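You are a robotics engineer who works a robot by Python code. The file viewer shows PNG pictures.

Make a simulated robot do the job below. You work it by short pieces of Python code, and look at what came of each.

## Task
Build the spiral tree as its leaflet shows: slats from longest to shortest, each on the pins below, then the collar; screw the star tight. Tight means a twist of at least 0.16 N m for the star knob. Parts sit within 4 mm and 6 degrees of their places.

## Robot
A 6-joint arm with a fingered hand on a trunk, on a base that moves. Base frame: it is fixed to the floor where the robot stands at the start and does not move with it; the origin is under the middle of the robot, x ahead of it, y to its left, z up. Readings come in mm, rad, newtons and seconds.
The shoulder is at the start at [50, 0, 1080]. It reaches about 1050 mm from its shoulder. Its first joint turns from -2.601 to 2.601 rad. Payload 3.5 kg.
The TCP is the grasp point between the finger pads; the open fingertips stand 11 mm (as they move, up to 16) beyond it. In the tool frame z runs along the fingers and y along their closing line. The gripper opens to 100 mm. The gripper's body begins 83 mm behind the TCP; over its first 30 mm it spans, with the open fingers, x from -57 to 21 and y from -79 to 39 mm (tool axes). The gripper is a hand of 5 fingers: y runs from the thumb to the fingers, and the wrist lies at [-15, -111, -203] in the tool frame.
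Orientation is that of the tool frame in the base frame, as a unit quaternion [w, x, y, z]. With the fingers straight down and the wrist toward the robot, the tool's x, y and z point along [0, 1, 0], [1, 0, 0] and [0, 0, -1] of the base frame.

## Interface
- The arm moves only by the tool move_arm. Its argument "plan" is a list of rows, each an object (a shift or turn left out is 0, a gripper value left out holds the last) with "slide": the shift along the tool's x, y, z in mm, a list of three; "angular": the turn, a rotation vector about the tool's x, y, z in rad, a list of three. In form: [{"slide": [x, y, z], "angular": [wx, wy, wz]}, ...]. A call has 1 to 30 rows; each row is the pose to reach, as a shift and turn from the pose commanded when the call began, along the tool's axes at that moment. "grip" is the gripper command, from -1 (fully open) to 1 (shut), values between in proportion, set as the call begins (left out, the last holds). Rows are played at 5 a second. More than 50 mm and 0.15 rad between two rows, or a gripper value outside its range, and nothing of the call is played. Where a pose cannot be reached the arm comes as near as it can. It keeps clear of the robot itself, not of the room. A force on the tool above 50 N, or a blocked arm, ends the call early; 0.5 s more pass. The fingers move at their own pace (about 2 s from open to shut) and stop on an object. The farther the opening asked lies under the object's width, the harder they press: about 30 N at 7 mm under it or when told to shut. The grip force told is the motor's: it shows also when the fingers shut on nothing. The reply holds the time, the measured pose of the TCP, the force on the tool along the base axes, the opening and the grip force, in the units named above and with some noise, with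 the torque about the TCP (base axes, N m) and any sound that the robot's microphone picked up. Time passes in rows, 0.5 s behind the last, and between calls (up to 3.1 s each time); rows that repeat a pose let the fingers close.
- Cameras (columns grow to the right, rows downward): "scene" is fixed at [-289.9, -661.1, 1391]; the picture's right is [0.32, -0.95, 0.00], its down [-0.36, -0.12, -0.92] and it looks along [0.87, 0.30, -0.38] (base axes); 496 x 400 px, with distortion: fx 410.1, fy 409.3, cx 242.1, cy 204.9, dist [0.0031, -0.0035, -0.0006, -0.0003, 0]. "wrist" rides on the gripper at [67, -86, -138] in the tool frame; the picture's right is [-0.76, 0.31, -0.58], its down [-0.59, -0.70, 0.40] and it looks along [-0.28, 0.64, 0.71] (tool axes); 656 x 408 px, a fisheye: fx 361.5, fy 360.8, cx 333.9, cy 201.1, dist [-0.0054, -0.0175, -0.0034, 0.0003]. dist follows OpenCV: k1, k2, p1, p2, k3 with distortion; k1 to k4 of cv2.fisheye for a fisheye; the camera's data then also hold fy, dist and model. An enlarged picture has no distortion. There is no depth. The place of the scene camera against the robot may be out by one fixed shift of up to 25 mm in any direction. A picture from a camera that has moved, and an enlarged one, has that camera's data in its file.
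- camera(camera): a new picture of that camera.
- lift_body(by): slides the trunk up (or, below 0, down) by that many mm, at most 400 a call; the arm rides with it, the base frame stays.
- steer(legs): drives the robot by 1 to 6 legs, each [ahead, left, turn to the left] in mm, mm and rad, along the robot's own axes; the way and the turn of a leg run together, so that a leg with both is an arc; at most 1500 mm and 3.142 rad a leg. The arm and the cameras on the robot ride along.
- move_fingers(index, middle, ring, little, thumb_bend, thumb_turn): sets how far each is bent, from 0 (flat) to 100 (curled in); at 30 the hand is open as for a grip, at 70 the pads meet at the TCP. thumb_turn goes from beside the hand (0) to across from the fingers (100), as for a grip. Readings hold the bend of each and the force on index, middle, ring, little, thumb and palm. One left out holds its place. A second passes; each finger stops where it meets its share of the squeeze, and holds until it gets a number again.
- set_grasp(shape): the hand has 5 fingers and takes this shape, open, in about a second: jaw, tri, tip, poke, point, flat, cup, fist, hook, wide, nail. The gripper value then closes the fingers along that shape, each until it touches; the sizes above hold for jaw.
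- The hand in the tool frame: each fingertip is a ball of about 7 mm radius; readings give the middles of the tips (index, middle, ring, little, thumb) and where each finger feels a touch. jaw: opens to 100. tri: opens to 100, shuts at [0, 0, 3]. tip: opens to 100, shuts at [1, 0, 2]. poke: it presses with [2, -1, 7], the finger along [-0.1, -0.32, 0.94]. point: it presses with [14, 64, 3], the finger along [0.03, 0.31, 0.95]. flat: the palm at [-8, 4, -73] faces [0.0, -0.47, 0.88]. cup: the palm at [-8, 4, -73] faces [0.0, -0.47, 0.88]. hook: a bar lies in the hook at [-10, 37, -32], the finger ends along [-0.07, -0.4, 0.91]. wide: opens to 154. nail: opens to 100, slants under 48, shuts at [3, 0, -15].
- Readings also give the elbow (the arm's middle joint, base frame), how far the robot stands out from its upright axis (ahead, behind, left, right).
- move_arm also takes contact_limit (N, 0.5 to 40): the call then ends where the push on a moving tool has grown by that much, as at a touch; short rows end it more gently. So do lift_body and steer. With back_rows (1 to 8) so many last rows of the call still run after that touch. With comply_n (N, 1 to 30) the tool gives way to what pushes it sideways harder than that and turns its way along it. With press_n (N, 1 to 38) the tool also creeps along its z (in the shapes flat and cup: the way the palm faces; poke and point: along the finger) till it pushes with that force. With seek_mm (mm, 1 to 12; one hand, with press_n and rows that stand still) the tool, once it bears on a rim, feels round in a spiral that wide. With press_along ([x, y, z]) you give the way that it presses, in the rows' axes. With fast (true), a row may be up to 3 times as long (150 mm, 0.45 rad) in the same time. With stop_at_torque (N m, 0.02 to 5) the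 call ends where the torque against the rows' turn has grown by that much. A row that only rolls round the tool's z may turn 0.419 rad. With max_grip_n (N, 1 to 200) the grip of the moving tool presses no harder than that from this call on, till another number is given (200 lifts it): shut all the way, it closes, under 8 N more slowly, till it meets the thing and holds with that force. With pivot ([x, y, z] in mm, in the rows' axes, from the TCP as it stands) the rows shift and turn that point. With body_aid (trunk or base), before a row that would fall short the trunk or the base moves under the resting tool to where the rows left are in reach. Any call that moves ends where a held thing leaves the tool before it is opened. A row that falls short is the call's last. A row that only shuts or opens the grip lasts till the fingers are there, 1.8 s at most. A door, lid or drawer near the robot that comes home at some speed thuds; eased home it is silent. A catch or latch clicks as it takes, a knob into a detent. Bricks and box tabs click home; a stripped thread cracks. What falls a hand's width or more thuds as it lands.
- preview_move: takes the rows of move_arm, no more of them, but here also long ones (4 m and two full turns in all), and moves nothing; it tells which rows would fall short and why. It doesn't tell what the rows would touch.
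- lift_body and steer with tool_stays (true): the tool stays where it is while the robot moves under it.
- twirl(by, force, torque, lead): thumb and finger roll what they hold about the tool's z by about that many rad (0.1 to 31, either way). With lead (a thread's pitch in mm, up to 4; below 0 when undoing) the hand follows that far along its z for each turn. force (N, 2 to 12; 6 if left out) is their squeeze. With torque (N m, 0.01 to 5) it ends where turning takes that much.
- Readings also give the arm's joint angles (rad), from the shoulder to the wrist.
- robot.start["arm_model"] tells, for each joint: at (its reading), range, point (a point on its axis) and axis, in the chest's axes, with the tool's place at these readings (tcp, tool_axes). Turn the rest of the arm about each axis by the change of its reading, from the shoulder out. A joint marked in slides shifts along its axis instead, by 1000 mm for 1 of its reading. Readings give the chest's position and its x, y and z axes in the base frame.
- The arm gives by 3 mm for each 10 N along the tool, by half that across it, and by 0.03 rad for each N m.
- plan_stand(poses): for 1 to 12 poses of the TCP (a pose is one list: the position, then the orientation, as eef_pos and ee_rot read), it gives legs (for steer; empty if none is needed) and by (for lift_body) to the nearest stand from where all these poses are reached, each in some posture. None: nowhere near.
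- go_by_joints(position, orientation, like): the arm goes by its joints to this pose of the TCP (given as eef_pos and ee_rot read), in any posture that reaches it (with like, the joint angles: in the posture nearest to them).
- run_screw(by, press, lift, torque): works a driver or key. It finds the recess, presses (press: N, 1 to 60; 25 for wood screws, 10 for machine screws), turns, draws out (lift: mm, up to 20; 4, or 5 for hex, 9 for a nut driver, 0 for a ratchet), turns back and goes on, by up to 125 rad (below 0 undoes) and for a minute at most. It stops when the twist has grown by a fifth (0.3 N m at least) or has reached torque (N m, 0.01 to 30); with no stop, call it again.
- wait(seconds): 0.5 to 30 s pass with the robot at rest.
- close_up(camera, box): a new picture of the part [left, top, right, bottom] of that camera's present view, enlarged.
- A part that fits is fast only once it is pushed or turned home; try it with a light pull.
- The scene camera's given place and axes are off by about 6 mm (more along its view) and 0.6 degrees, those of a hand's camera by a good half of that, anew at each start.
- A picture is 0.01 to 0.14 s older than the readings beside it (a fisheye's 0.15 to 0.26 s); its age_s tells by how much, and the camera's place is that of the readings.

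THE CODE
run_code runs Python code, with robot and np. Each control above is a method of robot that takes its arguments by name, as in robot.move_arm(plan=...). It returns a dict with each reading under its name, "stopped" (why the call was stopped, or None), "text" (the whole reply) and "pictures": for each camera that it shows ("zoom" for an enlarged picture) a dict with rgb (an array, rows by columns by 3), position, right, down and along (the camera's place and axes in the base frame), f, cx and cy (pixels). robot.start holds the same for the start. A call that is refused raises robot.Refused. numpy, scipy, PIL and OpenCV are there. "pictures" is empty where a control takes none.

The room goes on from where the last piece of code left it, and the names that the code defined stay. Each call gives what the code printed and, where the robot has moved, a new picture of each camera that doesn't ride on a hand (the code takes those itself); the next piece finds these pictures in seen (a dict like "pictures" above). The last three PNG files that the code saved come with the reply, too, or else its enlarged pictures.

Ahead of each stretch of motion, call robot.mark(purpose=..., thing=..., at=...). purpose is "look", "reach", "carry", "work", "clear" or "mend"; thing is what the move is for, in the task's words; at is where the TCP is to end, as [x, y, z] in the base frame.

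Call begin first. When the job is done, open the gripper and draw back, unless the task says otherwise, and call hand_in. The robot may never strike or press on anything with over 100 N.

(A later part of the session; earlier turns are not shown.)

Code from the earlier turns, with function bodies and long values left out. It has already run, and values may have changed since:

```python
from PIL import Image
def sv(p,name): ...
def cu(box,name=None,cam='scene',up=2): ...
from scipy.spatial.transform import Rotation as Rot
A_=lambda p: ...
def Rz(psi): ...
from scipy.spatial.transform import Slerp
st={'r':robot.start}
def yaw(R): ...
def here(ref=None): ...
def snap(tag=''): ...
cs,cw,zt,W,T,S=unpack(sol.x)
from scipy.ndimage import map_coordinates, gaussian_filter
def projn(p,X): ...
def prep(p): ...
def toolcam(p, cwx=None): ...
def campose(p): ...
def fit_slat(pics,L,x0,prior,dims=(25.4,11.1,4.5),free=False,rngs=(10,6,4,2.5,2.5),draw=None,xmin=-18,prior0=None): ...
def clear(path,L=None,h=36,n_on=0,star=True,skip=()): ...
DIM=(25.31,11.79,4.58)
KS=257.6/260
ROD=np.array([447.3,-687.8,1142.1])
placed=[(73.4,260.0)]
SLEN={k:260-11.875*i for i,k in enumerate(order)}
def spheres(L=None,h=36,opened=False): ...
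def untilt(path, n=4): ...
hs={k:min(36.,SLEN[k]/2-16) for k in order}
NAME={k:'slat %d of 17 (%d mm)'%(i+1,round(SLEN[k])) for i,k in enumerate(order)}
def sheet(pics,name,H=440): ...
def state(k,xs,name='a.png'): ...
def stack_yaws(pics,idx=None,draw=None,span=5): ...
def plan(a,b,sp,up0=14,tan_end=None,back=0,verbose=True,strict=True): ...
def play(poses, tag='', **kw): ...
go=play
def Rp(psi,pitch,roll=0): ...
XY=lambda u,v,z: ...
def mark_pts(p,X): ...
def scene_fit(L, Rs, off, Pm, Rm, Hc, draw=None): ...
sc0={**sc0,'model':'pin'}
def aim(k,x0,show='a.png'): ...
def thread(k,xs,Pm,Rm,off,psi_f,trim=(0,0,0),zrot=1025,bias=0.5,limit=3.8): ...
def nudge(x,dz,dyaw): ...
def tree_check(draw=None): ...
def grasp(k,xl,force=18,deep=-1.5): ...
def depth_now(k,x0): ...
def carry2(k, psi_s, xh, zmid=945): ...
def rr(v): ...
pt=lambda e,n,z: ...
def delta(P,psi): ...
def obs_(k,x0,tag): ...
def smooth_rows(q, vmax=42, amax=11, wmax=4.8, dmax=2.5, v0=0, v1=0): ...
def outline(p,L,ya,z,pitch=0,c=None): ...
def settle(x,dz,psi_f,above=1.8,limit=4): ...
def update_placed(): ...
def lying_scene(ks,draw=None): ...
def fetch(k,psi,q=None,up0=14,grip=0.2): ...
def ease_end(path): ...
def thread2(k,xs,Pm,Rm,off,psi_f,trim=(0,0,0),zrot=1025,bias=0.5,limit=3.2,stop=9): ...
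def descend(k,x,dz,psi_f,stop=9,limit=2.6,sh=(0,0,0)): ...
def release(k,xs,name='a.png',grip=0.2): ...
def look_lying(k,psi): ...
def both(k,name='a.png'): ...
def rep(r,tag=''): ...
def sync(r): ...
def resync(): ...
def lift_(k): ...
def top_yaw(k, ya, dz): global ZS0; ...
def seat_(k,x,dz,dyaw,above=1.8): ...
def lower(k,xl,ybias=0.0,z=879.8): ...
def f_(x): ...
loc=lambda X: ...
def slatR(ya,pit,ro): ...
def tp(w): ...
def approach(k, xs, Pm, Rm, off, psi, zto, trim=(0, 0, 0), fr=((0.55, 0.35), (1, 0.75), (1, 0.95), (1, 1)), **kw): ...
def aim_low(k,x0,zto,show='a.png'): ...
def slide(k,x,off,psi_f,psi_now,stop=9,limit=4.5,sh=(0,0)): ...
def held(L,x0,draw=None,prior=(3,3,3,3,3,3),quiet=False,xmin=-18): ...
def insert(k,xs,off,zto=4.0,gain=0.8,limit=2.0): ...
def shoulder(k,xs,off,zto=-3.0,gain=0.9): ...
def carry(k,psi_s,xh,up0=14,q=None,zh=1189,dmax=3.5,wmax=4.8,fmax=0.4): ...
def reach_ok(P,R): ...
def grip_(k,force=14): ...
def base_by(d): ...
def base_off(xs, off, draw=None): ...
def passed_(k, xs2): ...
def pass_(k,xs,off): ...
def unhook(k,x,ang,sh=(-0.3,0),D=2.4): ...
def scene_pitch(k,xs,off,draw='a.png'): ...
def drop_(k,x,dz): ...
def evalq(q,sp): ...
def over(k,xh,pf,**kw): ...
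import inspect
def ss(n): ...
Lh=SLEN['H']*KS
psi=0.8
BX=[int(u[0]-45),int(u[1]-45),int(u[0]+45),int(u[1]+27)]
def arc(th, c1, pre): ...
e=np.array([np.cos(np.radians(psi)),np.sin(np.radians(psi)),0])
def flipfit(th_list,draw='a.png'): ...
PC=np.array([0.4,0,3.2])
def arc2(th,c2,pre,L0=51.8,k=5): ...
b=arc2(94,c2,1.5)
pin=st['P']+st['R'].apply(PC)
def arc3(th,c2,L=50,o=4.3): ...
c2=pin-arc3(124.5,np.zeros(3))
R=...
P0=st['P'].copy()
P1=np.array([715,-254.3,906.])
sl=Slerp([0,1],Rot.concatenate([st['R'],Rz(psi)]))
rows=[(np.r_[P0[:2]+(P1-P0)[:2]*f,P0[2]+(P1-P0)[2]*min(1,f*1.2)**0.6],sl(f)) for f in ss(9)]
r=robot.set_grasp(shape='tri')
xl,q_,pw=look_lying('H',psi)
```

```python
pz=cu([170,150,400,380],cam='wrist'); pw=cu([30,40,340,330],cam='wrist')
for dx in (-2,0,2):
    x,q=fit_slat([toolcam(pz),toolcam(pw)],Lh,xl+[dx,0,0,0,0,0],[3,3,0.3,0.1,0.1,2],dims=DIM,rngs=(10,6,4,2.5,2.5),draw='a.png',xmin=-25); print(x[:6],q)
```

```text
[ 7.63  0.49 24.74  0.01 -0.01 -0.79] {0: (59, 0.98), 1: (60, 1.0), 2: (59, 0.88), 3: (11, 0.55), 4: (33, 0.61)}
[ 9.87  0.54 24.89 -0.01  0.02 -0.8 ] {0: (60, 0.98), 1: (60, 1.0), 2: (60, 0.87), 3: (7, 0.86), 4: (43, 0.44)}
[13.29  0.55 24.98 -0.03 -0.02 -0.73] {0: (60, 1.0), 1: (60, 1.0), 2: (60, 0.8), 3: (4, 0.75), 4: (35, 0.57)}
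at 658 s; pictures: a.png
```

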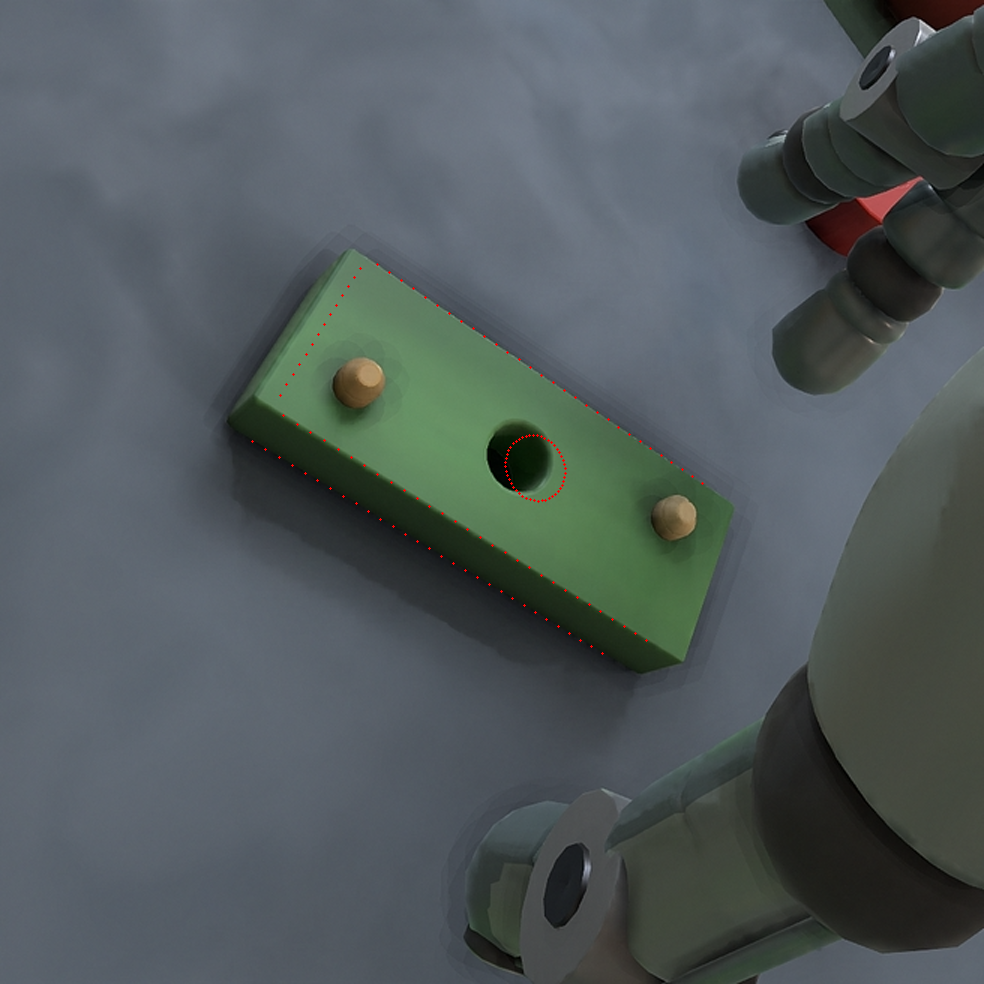

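```python
x,q=fit_slat([toolcam(pz),toolcam(pw)],Lh,np.r_[16,xl[1:]],[3,3,0.3,0.1,0.1,2],dims=DIM,rngs=(10,6,4,2.5,2.5),xmin=-25); print(x[:6],q); xl=x[:6]
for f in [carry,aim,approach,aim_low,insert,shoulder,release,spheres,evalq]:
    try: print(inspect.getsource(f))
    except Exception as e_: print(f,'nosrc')
Image.new('RGB',(8,8)).save('a.png')
```

```text
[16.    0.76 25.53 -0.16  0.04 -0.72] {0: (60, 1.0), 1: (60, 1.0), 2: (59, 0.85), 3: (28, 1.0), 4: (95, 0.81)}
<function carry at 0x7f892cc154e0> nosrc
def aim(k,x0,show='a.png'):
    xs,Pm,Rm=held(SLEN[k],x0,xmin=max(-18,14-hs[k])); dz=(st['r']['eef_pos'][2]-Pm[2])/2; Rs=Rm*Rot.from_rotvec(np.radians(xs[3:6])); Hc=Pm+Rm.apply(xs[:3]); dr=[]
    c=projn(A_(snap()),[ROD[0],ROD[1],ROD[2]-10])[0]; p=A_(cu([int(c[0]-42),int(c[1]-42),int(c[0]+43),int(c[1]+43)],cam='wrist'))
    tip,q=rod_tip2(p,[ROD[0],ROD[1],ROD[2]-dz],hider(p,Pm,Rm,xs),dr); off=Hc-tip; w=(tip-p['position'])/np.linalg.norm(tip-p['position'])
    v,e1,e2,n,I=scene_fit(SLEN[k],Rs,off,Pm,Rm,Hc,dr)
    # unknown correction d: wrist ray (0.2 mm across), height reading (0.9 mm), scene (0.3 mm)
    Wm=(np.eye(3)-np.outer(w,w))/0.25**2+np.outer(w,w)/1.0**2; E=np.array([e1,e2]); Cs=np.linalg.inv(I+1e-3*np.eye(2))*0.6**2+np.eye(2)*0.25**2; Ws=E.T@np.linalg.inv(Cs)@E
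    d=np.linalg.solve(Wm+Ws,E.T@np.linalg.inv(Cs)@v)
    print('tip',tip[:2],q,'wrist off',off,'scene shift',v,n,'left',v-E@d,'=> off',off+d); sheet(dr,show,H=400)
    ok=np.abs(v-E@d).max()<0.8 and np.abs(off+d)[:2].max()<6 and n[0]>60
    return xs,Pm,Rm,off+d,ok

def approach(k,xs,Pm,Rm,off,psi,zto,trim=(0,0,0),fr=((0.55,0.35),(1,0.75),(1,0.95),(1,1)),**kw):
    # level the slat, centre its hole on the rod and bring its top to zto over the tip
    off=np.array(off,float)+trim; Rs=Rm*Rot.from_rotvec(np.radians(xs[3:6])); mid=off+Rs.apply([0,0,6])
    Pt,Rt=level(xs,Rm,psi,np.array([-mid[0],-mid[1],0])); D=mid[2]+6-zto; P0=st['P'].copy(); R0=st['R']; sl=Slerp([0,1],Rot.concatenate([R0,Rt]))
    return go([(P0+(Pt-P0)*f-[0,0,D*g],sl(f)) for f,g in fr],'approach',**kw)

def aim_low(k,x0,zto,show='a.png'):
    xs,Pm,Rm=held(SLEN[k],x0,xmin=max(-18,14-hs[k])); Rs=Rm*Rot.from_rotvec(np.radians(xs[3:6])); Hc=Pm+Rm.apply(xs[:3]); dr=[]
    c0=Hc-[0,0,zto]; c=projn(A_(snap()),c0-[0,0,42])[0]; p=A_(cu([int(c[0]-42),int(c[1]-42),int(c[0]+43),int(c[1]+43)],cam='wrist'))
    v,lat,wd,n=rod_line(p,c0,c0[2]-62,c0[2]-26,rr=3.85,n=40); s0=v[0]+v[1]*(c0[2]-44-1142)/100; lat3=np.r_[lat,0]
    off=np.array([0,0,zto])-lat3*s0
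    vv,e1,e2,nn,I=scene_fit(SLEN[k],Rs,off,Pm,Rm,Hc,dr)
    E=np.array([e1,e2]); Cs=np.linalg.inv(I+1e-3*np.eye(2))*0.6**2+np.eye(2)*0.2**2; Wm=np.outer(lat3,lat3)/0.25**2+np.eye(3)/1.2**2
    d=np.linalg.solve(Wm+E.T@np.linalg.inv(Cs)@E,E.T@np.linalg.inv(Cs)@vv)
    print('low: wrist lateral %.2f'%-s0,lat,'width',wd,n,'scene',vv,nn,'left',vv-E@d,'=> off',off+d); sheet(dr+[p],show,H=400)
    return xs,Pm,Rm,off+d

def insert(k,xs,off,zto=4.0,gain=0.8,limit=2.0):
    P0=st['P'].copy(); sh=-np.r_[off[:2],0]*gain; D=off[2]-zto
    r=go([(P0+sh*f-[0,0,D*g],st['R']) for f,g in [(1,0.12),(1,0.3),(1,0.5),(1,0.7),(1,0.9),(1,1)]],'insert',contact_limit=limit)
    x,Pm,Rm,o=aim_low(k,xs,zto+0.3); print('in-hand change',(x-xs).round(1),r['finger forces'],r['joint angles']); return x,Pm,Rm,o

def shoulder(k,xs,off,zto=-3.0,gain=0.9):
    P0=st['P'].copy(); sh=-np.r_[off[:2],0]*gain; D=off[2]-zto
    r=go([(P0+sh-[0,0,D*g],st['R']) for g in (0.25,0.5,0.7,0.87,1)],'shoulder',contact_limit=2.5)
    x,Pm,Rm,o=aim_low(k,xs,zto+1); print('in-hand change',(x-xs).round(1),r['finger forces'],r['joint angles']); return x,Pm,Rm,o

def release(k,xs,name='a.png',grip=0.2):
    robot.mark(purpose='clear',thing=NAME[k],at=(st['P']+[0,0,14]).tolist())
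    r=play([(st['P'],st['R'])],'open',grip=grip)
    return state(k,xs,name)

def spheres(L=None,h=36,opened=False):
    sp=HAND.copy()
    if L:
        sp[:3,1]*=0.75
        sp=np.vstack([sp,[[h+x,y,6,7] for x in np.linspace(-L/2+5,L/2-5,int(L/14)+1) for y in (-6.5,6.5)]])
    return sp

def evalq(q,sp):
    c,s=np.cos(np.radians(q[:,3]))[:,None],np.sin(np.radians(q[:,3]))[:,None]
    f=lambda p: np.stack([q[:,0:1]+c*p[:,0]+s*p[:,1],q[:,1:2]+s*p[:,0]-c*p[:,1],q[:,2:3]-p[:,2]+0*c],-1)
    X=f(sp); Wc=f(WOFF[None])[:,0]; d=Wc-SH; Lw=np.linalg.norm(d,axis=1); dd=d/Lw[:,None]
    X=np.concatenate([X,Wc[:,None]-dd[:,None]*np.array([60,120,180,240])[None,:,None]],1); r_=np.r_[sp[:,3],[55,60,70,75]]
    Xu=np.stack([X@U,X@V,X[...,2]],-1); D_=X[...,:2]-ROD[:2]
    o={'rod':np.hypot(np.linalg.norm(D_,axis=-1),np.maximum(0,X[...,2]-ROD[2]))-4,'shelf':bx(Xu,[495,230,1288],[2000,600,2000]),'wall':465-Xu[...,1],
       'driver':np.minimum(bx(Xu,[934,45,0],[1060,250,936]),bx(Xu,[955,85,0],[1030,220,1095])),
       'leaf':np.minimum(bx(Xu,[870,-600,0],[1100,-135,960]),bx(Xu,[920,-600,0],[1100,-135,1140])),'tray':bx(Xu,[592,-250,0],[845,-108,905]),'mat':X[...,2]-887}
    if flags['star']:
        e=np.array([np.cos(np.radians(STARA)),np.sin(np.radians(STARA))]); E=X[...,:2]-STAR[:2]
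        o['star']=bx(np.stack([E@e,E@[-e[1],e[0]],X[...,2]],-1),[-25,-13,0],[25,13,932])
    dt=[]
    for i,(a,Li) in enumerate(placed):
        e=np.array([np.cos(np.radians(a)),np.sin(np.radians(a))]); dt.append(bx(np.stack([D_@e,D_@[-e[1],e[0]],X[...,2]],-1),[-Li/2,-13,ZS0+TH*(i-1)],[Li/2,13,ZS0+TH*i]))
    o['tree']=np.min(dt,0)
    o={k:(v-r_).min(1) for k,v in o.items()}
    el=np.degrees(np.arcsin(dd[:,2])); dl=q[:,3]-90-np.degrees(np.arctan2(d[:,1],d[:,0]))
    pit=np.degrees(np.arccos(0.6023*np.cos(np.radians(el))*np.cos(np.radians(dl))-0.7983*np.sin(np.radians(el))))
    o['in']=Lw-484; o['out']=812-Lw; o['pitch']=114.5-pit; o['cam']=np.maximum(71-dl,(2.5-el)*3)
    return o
at 658 s; pictures: a.png
```

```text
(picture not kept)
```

```python
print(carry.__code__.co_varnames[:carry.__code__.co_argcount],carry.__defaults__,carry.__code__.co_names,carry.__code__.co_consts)
k='H'
R1=st['R']*Rot.from_euler('z',xl[5],degrees=True); P1=st['P']+st['R'].apply(xl[:3])-R1.apply([hs[k]+0.3,0,0])
zm=(st['r']['eef_pos'][2]+campose(snap())[0][2])/2; P1[2]=st['P'][2]-(zm-880.2)
robot.mark(purpose='reach',thing=NAME[k],at=P1.tolist())
P0=st['P'].copy(); sl=Slerp([0,1],Rot.concatenate([st['R'],R1]))
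rows=[(np.r_[P0[:2]+(P1-P0)[:2]*fh,P0[2]+(P1-P0)[2]*fz],sl(fh)) for fh,fz in [(0.3,0.03),(0.6,0.1),(0.9,0.2),(1,0.35),(1,0.55),(1,0.78),(1,0.93),(1,1)]]
r=play(rows,'down',grip=0.2); print(r['finger forces'],r.get('touch'))
if not r['stopped'] and r['ft_force'][2]<10:
    grip_(k,14); xh=lift_(k); both(k)
```

```text
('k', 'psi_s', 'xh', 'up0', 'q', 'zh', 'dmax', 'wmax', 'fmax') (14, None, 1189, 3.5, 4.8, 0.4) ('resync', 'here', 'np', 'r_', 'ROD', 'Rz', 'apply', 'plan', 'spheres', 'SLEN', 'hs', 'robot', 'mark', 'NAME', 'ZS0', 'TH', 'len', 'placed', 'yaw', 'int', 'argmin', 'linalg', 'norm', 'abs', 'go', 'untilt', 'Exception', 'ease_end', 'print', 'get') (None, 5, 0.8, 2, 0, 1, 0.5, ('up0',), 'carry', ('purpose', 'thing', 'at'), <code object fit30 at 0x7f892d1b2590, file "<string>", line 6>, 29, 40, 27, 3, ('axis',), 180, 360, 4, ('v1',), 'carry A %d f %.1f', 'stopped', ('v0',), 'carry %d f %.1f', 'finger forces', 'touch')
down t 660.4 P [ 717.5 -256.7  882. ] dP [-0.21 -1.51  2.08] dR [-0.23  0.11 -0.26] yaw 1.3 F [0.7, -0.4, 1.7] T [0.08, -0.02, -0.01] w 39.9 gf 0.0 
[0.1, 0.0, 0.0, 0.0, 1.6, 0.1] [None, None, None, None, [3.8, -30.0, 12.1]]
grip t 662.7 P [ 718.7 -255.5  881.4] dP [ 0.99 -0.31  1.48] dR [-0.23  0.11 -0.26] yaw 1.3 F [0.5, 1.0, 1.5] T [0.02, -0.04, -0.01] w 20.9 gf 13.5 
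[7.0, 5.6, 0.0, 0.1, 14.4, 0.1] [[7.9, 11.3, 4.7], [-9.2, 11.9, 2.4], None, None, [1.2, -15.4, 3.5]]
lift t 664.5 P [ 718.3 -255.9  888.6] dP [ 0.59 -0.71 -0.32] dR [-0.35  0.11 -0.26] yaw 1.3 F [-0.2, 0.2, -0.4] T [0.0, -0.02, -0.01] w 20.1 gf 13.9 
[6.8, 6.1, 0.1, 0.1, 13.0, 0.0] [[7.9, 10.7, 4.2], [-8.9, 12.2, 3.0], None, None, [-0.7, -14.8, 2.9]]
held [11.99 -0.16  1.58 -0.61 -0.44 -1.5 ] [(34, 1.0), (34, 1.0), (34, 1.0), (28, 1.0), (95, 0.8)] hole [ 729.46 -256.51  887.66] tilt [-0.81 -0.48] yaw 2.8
at 664 s; pictures: scene, a.png
```

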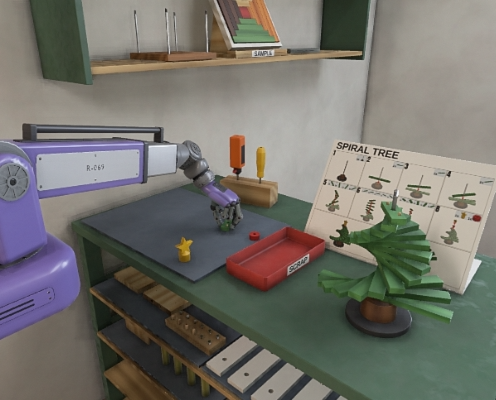

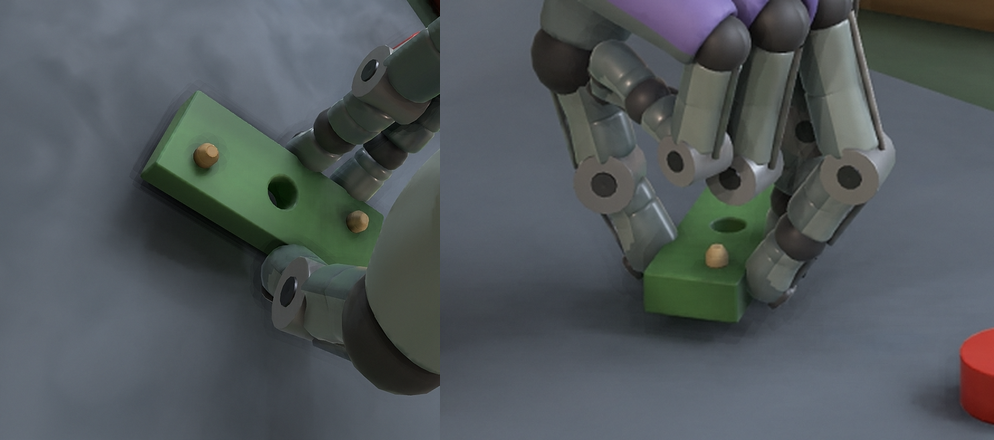

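```python
resync(); pf=33.1; pt=pf+xh[5]
b=[*(np.r_[ROD[:2],0]-Rz(pt).apply([xh[0],xh[1],0]))[:2],1189,pt]
q=plan(here(),b,spheres(SLEN[k],hs[k]),up0=14); 
s=np.r_[0,np.cumsum(np.linalg.norm(np.diff(q[:,:3],axis=0),axis=1))]; print(s[-1]); print(q[::50].round(0))
i1=int(np.searchsorted(s,60))
rows=smooth_rows(q[:i1+1],vmax=10,amax=4); print(len(rows))
r=go(untilt(rows),'carry 1'); print(r['finger forces'],r.get('touch'),r['fingertips'])
x1,Pm,Rm=held(SLEN[k],xh,xmin=1); both(k)
```

```text
plan cost 814 len 806 {'rod': 20, 'mat': 3, 'tree': 44, 'pitch': 38}  
613.1629427391769
[[ 718. -255.  889.    1.]
 [ 697. -299.  937.    3.]
 [ 637. -424. 1018.    9.]
 [ 613. -472. 1048.   11.]
 [ 603. -486. 1058.   12.]
 [ 588. -508. 1073.   14.]
 [ 565. -538. 1094.   16.]
 [ 535. -574. 1120.   20.]
 [ 504. -610. 1146.   23.]
 [ 477. -642. 1166.   27.]
 [ 450. -678. 1183.   30.]]
9
carry 1 t 666.6 P [ 701.8 -290.   930.6] dP [ 0.27 -0.77  0.01] dR [ 0.12 -0.23 -0.12] yaw 2.9 F [0.3, 0.2, -1.1] T [-0.01, 0.02, 0.02] w 20.1 gf 14.1 
[6.9, 6.3, 0.1, 0.1, 13.1, 0.0] [[8.0, 10.3, 3.9], [-9.1, 12.0, 2.5], None, None, [0.4, -14.7, 2.9]] [[8.3, 16.6, 3.8], [-9.2, 16.9, 3.6], [-22.5, -19.8, -53.1], [-31.6, -16.9, -62.0], [-1.3, -20.7, 2.5]]
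held [11.82 -0.52  1.51 -0.55 -0.32 -2.93] [(34, 0.97), (34, 1.0), (34, 1.0), (28, 0.96), (89, 0.81)] hole [ 713.83 -288.77  926.89] tilt [-0.49 -0.01] yaw 5.8
at 667 s; pictures: scene, a.png
```

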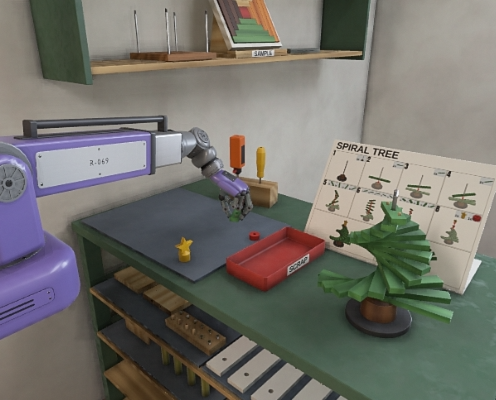

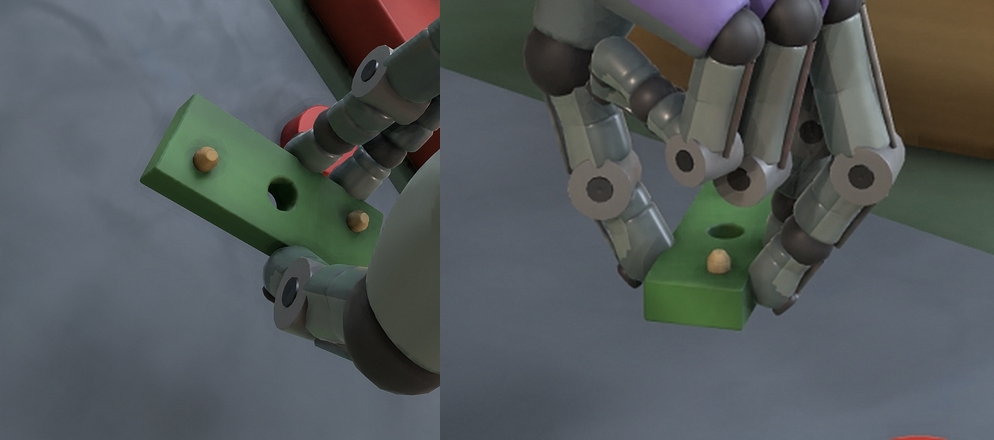

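```python
xh=x1; pt2=pf+xh[5]
q2=q[i1:].copy(); f=np.linspace(0,1,len(q2)); b2=np.array([*(np.r_[ROD[:2],0]-Rz(pt2).apply([xh[0],xh[1],0]))[:2],1180,pt2]); q2+=(b2-q2[-1])*f[:,None]**2
o=evalq(q2[::10],spheres(SLEN[k],hs[k])); print({a:round(float(v.min())) for a,v in o.items()})
rows=smooth_rows(q2,vmax=24,amax=4); print(len(rows))
if o['rod'].min()>12:
    r=go(rows,'carry 2'); print(r['finger forces'],r.get('touch'))
    if not r['stopped']:
        xs,Pm,Rm,off,ok=aim(k,xh,'b.png'); print(ok)
```

```text
{'rod': 13, 'shelf': 147, 'wall': 316, 'driver': 131, 'leaf': 83, 'tray': 56, 'mat': 31, 'star': 128, 'tree': 39, 'in': 50, 'out': 202, 'pitch': 39, 'cam': 65}
38
carry 2 t 670.9 P [ 578.8 -522.6 1077.5] dP [-0.76 -3.51 -1.32] dR [-0.1  -0.13 -0.15] yaw 14.0 F [-0.2, -0.3, -0.6] T [0.01, -0.04, -0.02] w 20.1 gf 14.3 
carry 2 t 675.5 P [ 436.1 -696.1 1177.2] dP [-1.24 -1.92 -2.8 ] dR [ 0.06 -0.22  0.1 ] yaw 30.3 F [-0.5, -1.2, 0.3] T [-0.03, -0.01, -0.02] w 20.1 gf 14.2 
[6.7, 6.4, 0.1, 0.0, 13.0, 0.0] [[7.5, 10.4, 4.6], [-8.7, 12.6, 3.5], None, None, [0.2, -15.0, 2.7]]
held [12.08 -0.31  1.59 -0.08 -0.62 -1.93] [(34, 0.91), (34, 1.0), (34, 1.0), (28, 1.0), (81, 0.74)] hole [ 448.45 -688.99 1175.93] tilt [-0.06 -0.46] yaw 32.1
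tip [ 448.18 -687.82] (np.float64(0.1), np.float64(-5.55), np.float64(-0.05), 0.84, 0.4) wrist off [ 0.26 -1.18 33.69] scene shift [1.4  2.04] (48, 136) left [0.17 0.12] => off [ 0.37  0.04 35.68]
False
at 676 s; pictures: scene, b.png
```

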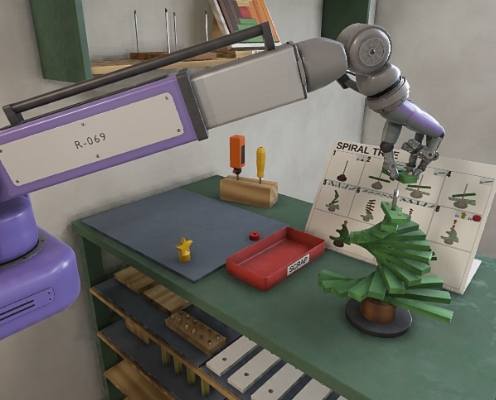

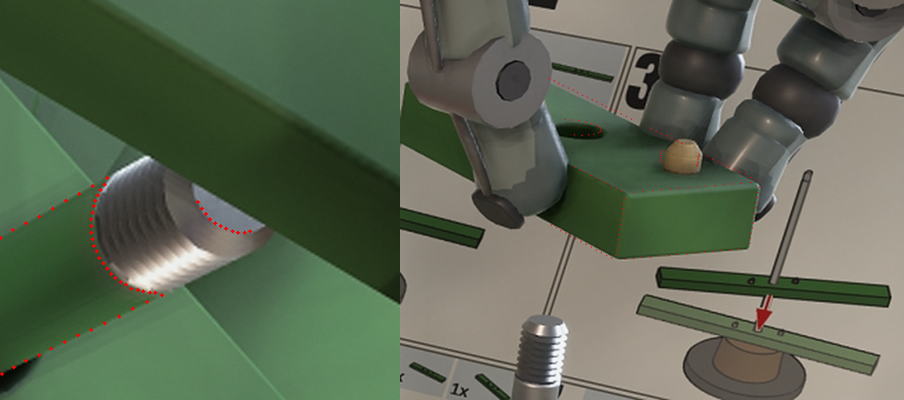

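```python
xs[3]*=0.6
r=approach(k,xs,Pm,Rm,off,pf,17,fr=((0.6,0.27),(1,0.65),(1,0.91),(1,1)))
def aim_top(k,x0,zto,show='a.png'):
    # short rod left: hole over the top slat's hole (wrist) joined with the scene view of slat and rod
    xs,Pm,Rm=held(SLEN[k],x0,xmin=1); Rs=Rm*Rot.from_rotvec(np.radians(xs[3:6])); Hc=Pm+Rm.apply(xs[:3]); dr=[]
    off=np.array([0,0,zto],float); vv,e1,e2,nn,I=scene_fit(SLEN[k],Rs,off,Pm,Rm,Hc,dr); off=off+vv[0]*e1+vv[1]*e2
    print('scene',vv,nn,e1,e2,off); ob=base_off(xs,off,draw='b.png'); sheet(dr,show,H=400)
    return xs,Pm,Rm,off,ob
xs,Pm,Rm,off,ob=aim_top(k,xs,17)
```

```text
approach t 676.8 P [ 437.3 -696.1 1159.1] dP [ 0.22 -1.69 -2.12] dR [-0.04 -0.04  0.08] yaw 31.2 F [0.1, 0.4, -0.1] T [0.02, -0.01, 0.0] w 20.1 gf 13.8 
held [12.08 -0.3   1.56  0.04 -0.59 -2.  ] [(34, 0.94), (34, 1.0), (34, 1.0), (28, 1.0), (79, 0.7)] hole [ 447.99 -689.26 1156.57] tilt [-0.02 -0.01] yaw 33.2
scene [ 0.75 -0.67] (54, 134) [ 0.05  1.   -0.  ] [ 0.31 -0.02  0.95] [-0.17  0.75 16.36]
base: hole over base [0.58 0.  ] score 1.09
at 677 s; pictures: scene, b.png, a.png
```

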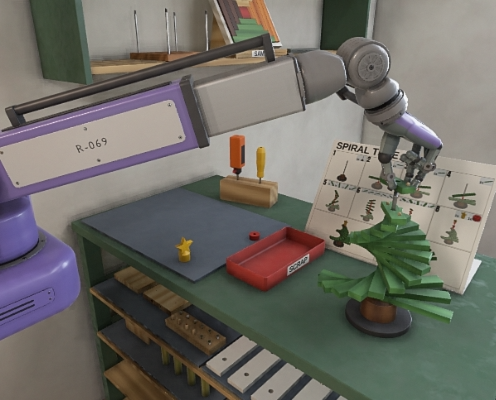

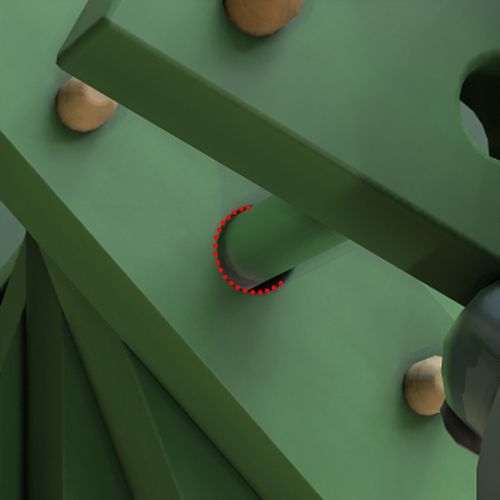

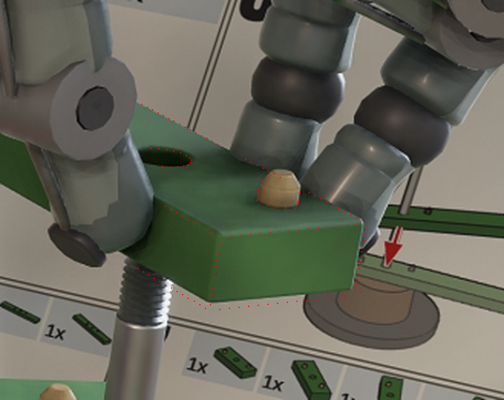

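```python
xs,Pm,Rm,off,ob=aim_top(k,xs,18.2)
```

```text
held [12.08 -0.29  1.59  0.04 -0.49 -2.04] [(34, 0.94), (34, 1.0), (34, 1.0), (28, 1.0), (80, 0.69)] hole [ 448.   -689.27 1156.53] tilt [-0.01  0.08] yaw 33.2
scene [ 1.13 -1.66] (43, 134) [ 0.05  1.   -0.  ] [ 0.31 -0.02  0.95] [-0.45  1.16 16.62]
base: hole over base [0.6  0.26] score 1.09
at 677 s; pictures: b.png, a.png
```

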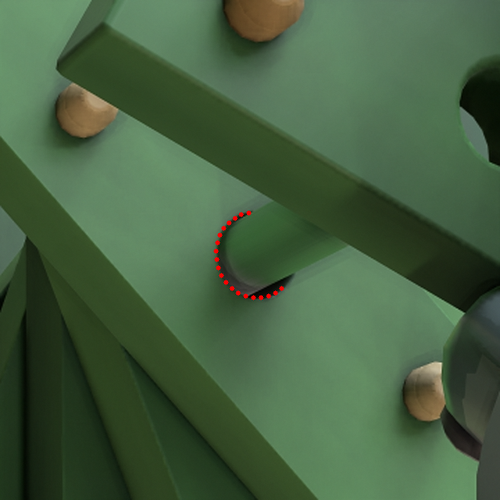

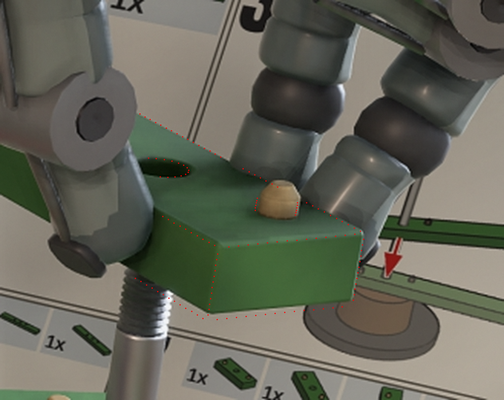

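```python
P0=st['P'].copy(); sh=np.array([-0.4,-0.1,0]); D=17-3.0
r=go([(P0+sh*f-[0,0,D*g],st['R']) for f,g in [(1,0.12),(1,0.3),(1,0.5),(1,0.7),(1,0.9),(1,1)]],'insert',contact_limit=2.6)
x2,Pm,Rm=held(SLEN[k],xs,xmin=1); print((x2-xs).round(1),r['finger forces'])
ob=base_off(x2,np.array([0,0,3.0]))
Hc=Pm+Rm.apply(x2[:3]); c=projn(A_(snap()),Hc-[0,0,5])[0]; pzz=cu([int(c[0]-33),int(c[1]-33),int(c[0]+33),int(c[1]+33)],cam='wrist')
c=projn(A_(sc0),Hc-[0,0,12])[0]; pss=cu([int(c[0]-20),int(c[1]-17),int(c[0]+21),int(c[1]+17)])
A=np.linspace(0,2*np.pi,24,endpoint=False); ring=np.stack([np.cos(A),np.sin(A),0*A],1)
sheet([pzz,pss],'a.png',H=500)
```

```text
insert t 678.4 P [ 436.2 -696.2 1144. ] dP [-0.48 -1.69 -3.22] dR [-0.04 -0.04  0.08] yaw 31.2 F [0.0, -0.5, -0.6] T [-0.06, -0.03, 0.0] w 20.0 gf 13.6 
held [12.04 -0.39  1.82 -1.53 -0.33 -2.11] [(34, 0.97), (29, 1.0), (33, 1.0), (28, 1.0), (95, 0.89)] hole [ 447.72 -689.4  1142.93] tilt [-1.51  0.17] yaw 33.3
[-0.  -0.1  0.2 -1.6  0.2 -0.1] [7.1, 6.1, 0.0, 0.0, 13.3, 0.1]
base: hole over base [ 0.9 -0.3] score 0.92
at 678 s; pictures: scene, a.png
```

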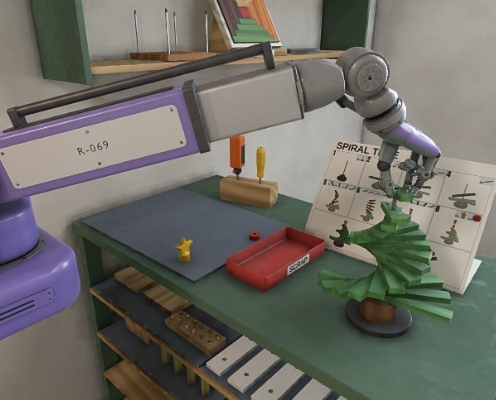

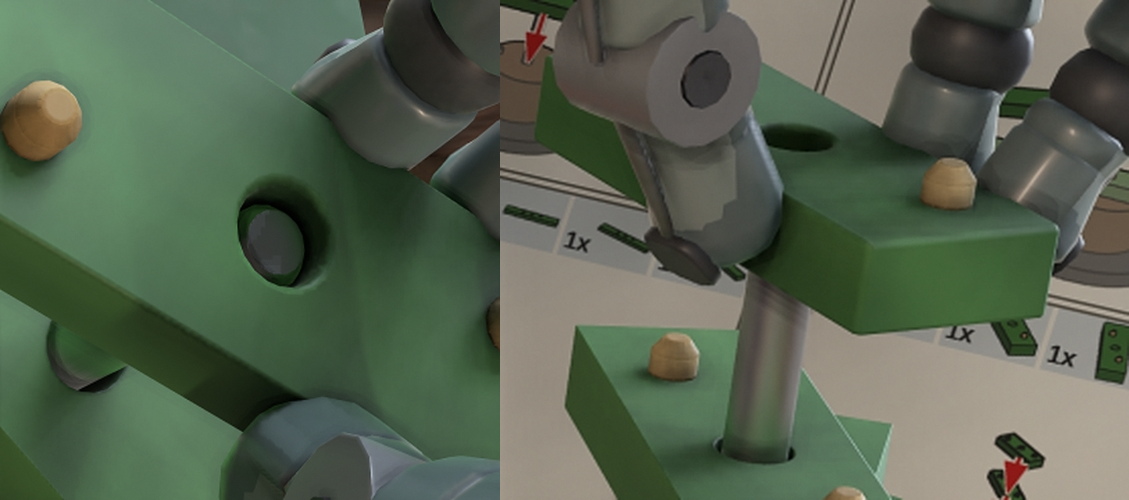

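```python
p=A_(pzz); Pm,Rm=campose(pzz); Hc=Pm+Rm.apply(x2[:3]); img=prep(pzz)
def samp(X): v=projn(p,X); return np.stack([map_coordinates(img[...,ch],v.T[::-1],order=1,mode='nearest') for ch in range(3)],1)
A=np.linspace(0,2*np.pi,48,endpoint=False); ring=np.stack([np.cos(A),np.sin(A),0*A],1)
for zd in (1.0,2.0,3.0):
    best=(-9,)
    for dx in np.arange(-2,2.01,0.1):
        for dy in np.arange(-2,2.01,0.1):
            c=Hc+[dx,dy,-zd]; a=samp(c+ring*2.45); b=samp(c+ring*2.85); s_=np.mean((a[:,0]+a[:,2]-2*a[:,1])-(b[:,0]+b[:,2]-2*b[:,1]))+np.mean(a[:,2]-b[:,2])
            if s_>best[0]: best=(s_,dx,dy)
    print(zd,np.round(best,2))
sheet([mark_pts(pzz,np.vstack([Hc+[best[1],best[2],-3]+ring[::2]*2.65,Hc+ring[::2]*4.6]))],'a.png',H=600)
```

```text
1.0 [0.72 0.   0.4 ]
2.0 [ 0.71  0.   -0.4 ]
3.0 [ 0.7  0.  -1.1]
at 678 s; pictures: a.png
```

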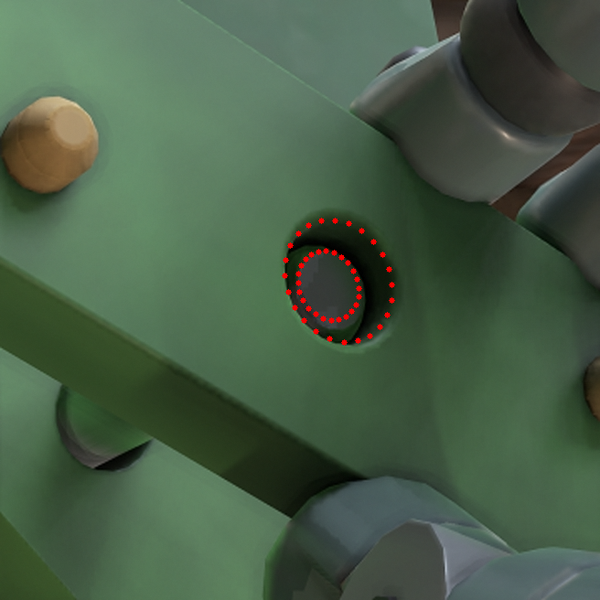

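```python
c=projn(A_(sc0),np.array([*ROD[:2],1108.]))[0]; pss=cu([int(c[0]-19),int(c[1]-14),int(c[0]+20),int(c[1]+17)]); 
im=Image.fromarray(np.asarray(pss['rgb']).astype('uint8')); im.resize((im.width*2,im.height*2),Image.LANCZOS).save('a.png'); print(im.size)
print(stack_yaws([A_(cu([310,185,460,345]))],span=4))
print(placed[-3:])
pw=cu([150,140,380,370],cam='wrist'); Pm,Rm=campose(pw)
best=None
for ya in (11.5,13,14.5):
    xi=np.r_[Rm.inv().apply(Hc-[0.5,0,39.0]-Pm),np.degrees((Rm.inv()*Rz(ya)).as_rotvec())]
    x,q=fit_slat([toolcam(pw)],SLEN['K']*KS,xi,[1,1,0.7,0.2,0.2,3],dims=DIM,rngs=(8,4,2.5,2.5),xmin=-10,draw='b.png'); print(x[:6],q,yaw(Rm*Rot.from_rotvec(np.radians(x[3:6]))))
```

```text
(496, 394)
(array([ 73.6 ,  94.7 , 113.6 , -47.4 , -26.94,  -7.47,  12.5 ,  32.61,  52.  ,  72.  ,  91.7 , -67.8 , -46.2 , -27.89,  -7.07,  11.64]), array([ 0.5 ,  1.6 ,  0.5 , -0.5 , -0.04, -0.57, -0.6 , -0.49, -1.1 , -1.1 , -1.4 , -0.9 ,  0.7 , -0.99, -0.17, -1.46]))
[(np.float64(-25.194393457746916), 105.625), (np.float64(-9.170800459606202), 93.75), (np.float64(14.142857756744654), 81.875)]
[10.99 -0.7  41.5  -0.3  -0.59 17.55] {0: (7, 0.57), 1: (25, 1.0), 2: (25, 1.0), 3: (14, 1.0), 4: (38, 0.89)} 13.66200693426682
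[10.99 -0.7  41.5  -0.3  -0.59 17.55] {0: (7, 0.57), 1: (25, 1.0), 2: (25, 1.0), 3: (14, 1.0), 4: (38, 0.89)} 13.66330588019123
[10.99 -0.69 41.51 -0.29 -0.58 17.55] {0: (7, 0.57), 1: (25, 1.0), 2: (25, 1.0), 3: (14, 1.0), 4: (38, 0.89)} 13.665350886297931
at 678 s; pictures: a.png, b.png
```

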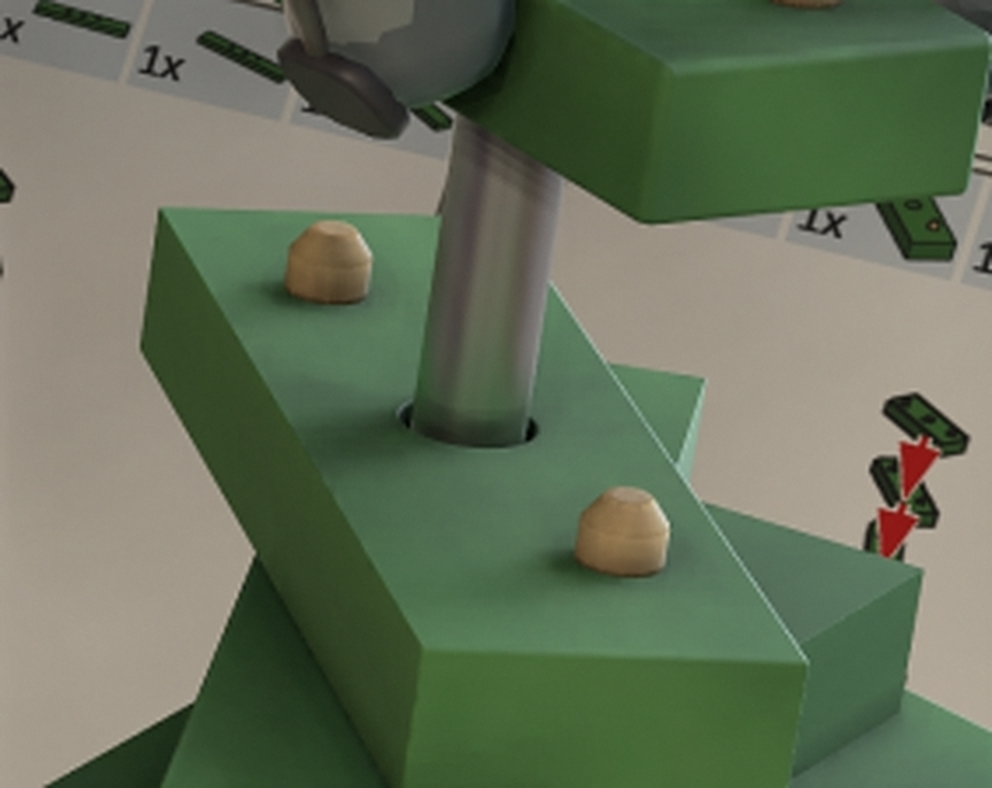

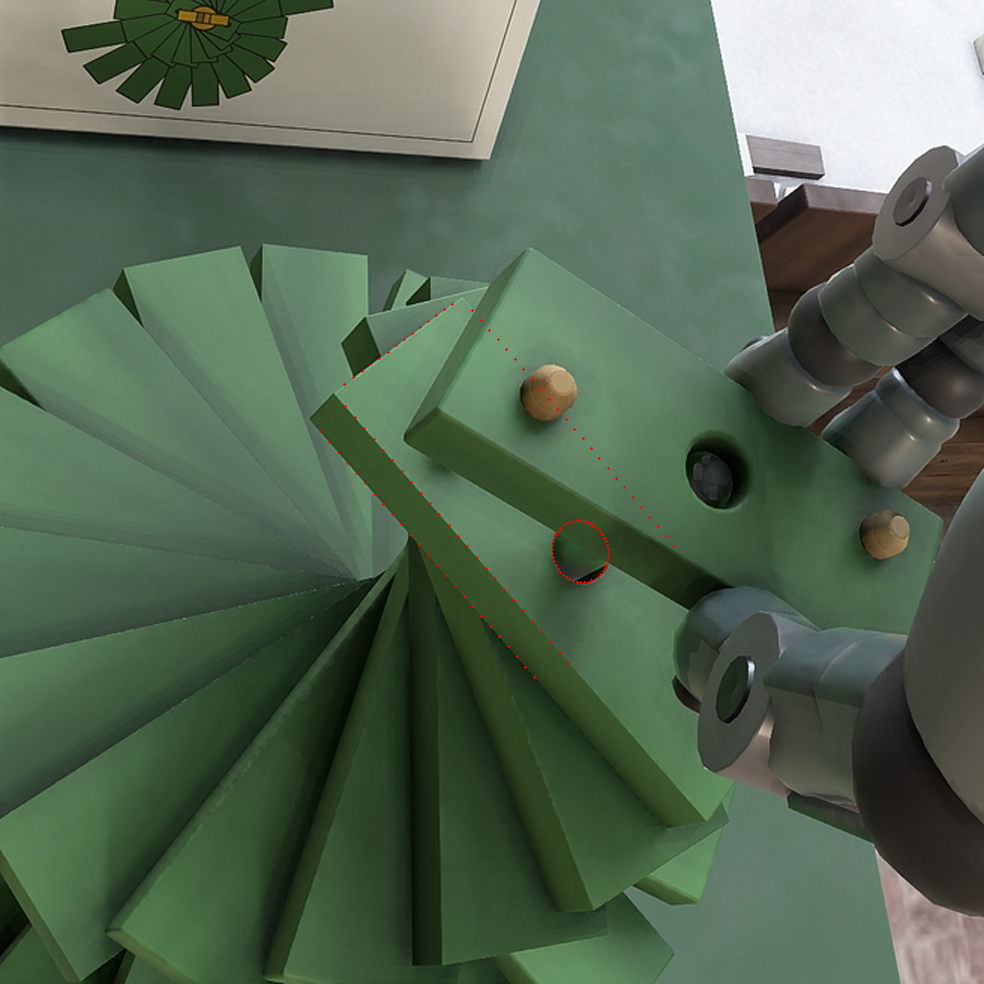

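```python
P0=st['P'].copy(); R0=st['R']
r=go([(P0-[0,0,z],R0) for z in (1.2,2.6,4.2,7,11,15.5,18.5,19.5)],'slide',contact_limit=2.8)
x,dz,tl,ya=state(k,x2); print(r['finger forces'])
```

```text
slide t 679.8 P [ 438.7 -696.4 1142.4] dP [ 2.02 -1.89 14.68] dR [-0.04 -0.04  0.08] yaw 31.2 F [-0.7, -0.1, 0.9] T [0.02, 0.0, 0.0] w 20.0 gf 13.9 STOP stopped in row 4: the force on the tool changed by as much as was asked; the commanded pose now lies on the row's line, as far along as the tool got
held [12.29 -0.47  1.35 -1.78  0.48 -1.97] [(46, 0.85), (40, 1.0), (47, 0.91), (28, 1.0), (96, 0.91)] hole [ 448.33 -688.51 1140.84] tilt [-1.82  1.11] yaw 33.2
over seat 23.5
[7.5, 6.0, 0.0, 0.1, 13.4, 0.1]
at 680 s; pictures: scene, a.png
```

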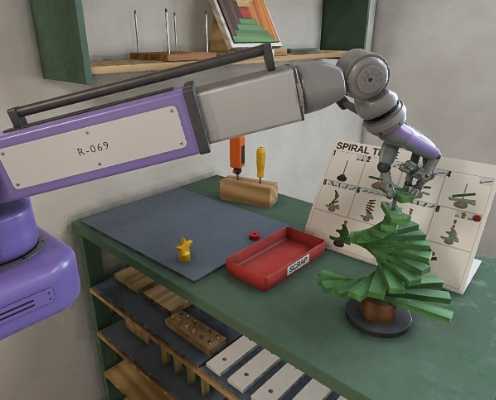

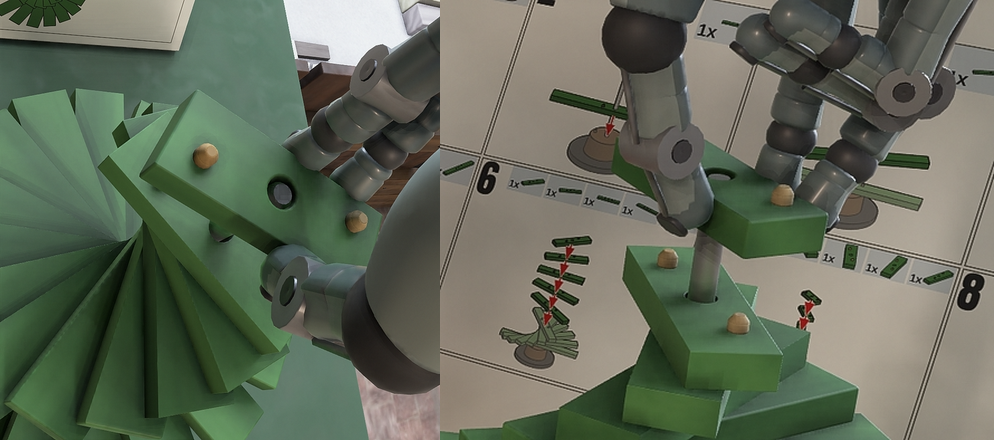

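```python
def tip_in_hole(x,zds=(0.5,0,-0.5),name='a.png'):
    Pm,Rm=campose(snap()); Hc=Pm+Rm.apply(x[:3]); c=projn(A_(snap()),Hc-[0,0,2])[0]; pzz=cu([int(c[0]-33),int(c[1]-33),int(c[0]+33),int(c[1]+33)],cam='wrist')
    p=A_(pzz); Pm,Rm=campose(pzz); Hc=Pm+Rm.apply(x[:3]); img=prep(pzz)
    def samp(X): v=projn(p,X); return np.stack([map_coordinates(img[...,ch],v.T[::-1],order=1,mode='nearest') for ch in range(3)],1)
    A=np.linspace(0,2*np.pi,48,endpoint=False); ring=np.stack([np.cos(A),np.sin(A),0*A],1); out=[]
    for zd in zds:
        best=(-9,)
        for dx in np.arange(-2.5,2.51,0.1):
            for dy in np.arange(-2.5,2.51,0.1):
                c=Hc+[dx,dy,-zd]; a=samp(c+ring*2.45); b=samp(c+ring*2.85); s_=np.mean(a.sum(1)-b.sum(1))
                if s_>best[0]: best=(s_,dx,dy)
        print('tip below top',zd,np.round(best,2)); out.append(best)
    c=projn(A_(sc0),Hc-[0,0,8])[0]; pss=cu([int(c[0]-17),int(c[1]-14),int(c[0]+18),int(c[1]+14)])
    sheet([mark_pts(pzz,np.vstack([Hc+[best[1],best[2],-zd]+ring[::3]*2.65,Hc+ring[::3]*4.6])),pss],name,H=520)
    return out
o=tip_in_hole(x)
```

```text
tip below top 0.5 [ 1.88 -0.8  -0.9 ]
tip below top 0 [ 1.89 -0.8  -0.5 ]
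tip below top -0.5 [ 1.89 -0.8  -0.1 ]
at 680 s; pictures: a.png
```

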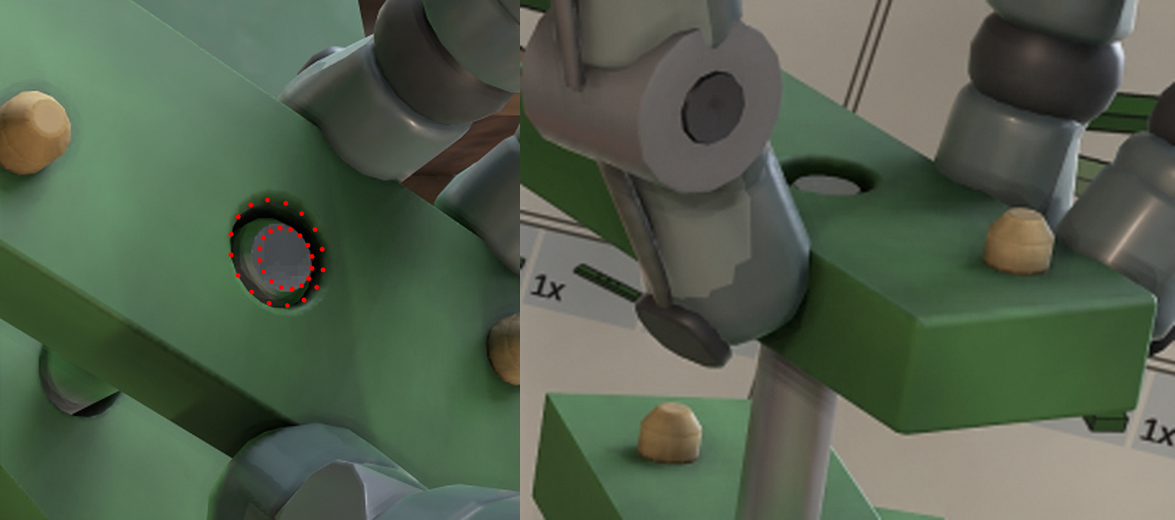

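```python
P0=st['P'].copy(); R0=st['R']
r=go([(P0+[sx,0,-z],R0) for sx,z in ((-0.7,0),(-1.2,0.4),(-1.2,1.4),(-1.2,3),(-1.1,6),(-1,10),(-1,14),(-1,16.5))],'slide',contact_limit=2.8)
x,dz,tl,ya=state(k,x); print(r['finger forces'])
```

```text
slide t 681.5 P [ 435.8 -694.9 1140.4] dP [-1.9  1.5 14.5] dR [0. 0. 0.] yaw 31.2 F [-0.3, -1.1, 0.0] T [-0.02, 0.0, 0.01] w 20.0 gf 14.1 STOP stopped in row 6: the force on the tool changed by as much as was asked; the commanded pose now lies on the row's line, as far along as the tool got
held [12.34 -0.39  1.2  -2.19  0.23 -1.24] [(46, 0.89), (39, 1.0), (47, 0.96), (28, 1.0), (89, 0.8)] hole [ 448.32 -689.43 1139.95] tilt [-2.32  0.76] yaw 32.5
over seat 22.1
[8.0, 5.9, 0.0, 0.0, 13.0, 0.0]
at 681 s; pictures: scene, a.png
```

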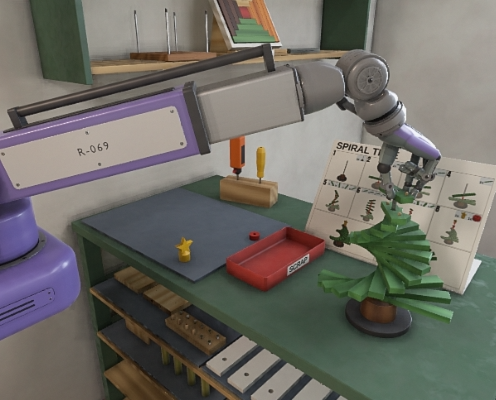

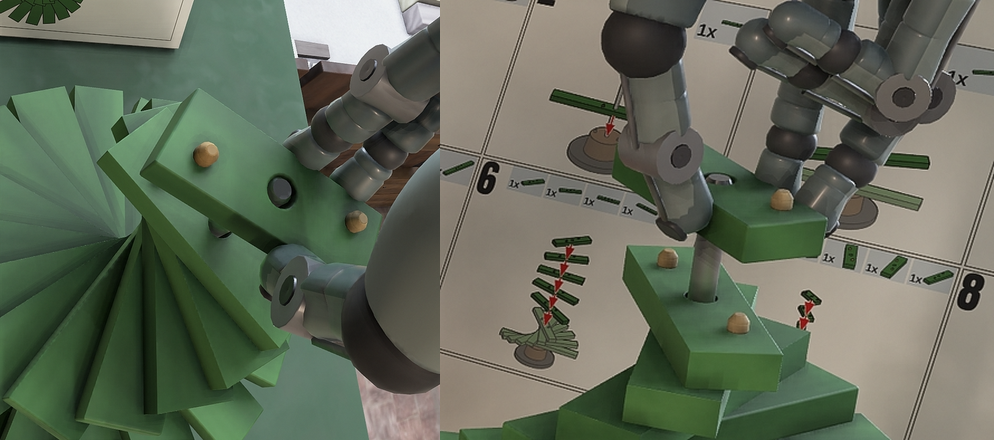

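```python
o=tip_in_hole(x,zds=(-0.5,-1,-1.5))
```

```text
tip below top -0.5 [ 1.61  0.5  -0.7 ]
tip below top -1 [ 1.64  0.5  -0.4 ]
tip below top -1.5 [1.66 0.5  0.  ]
at 681 s; pictures: a.png
```

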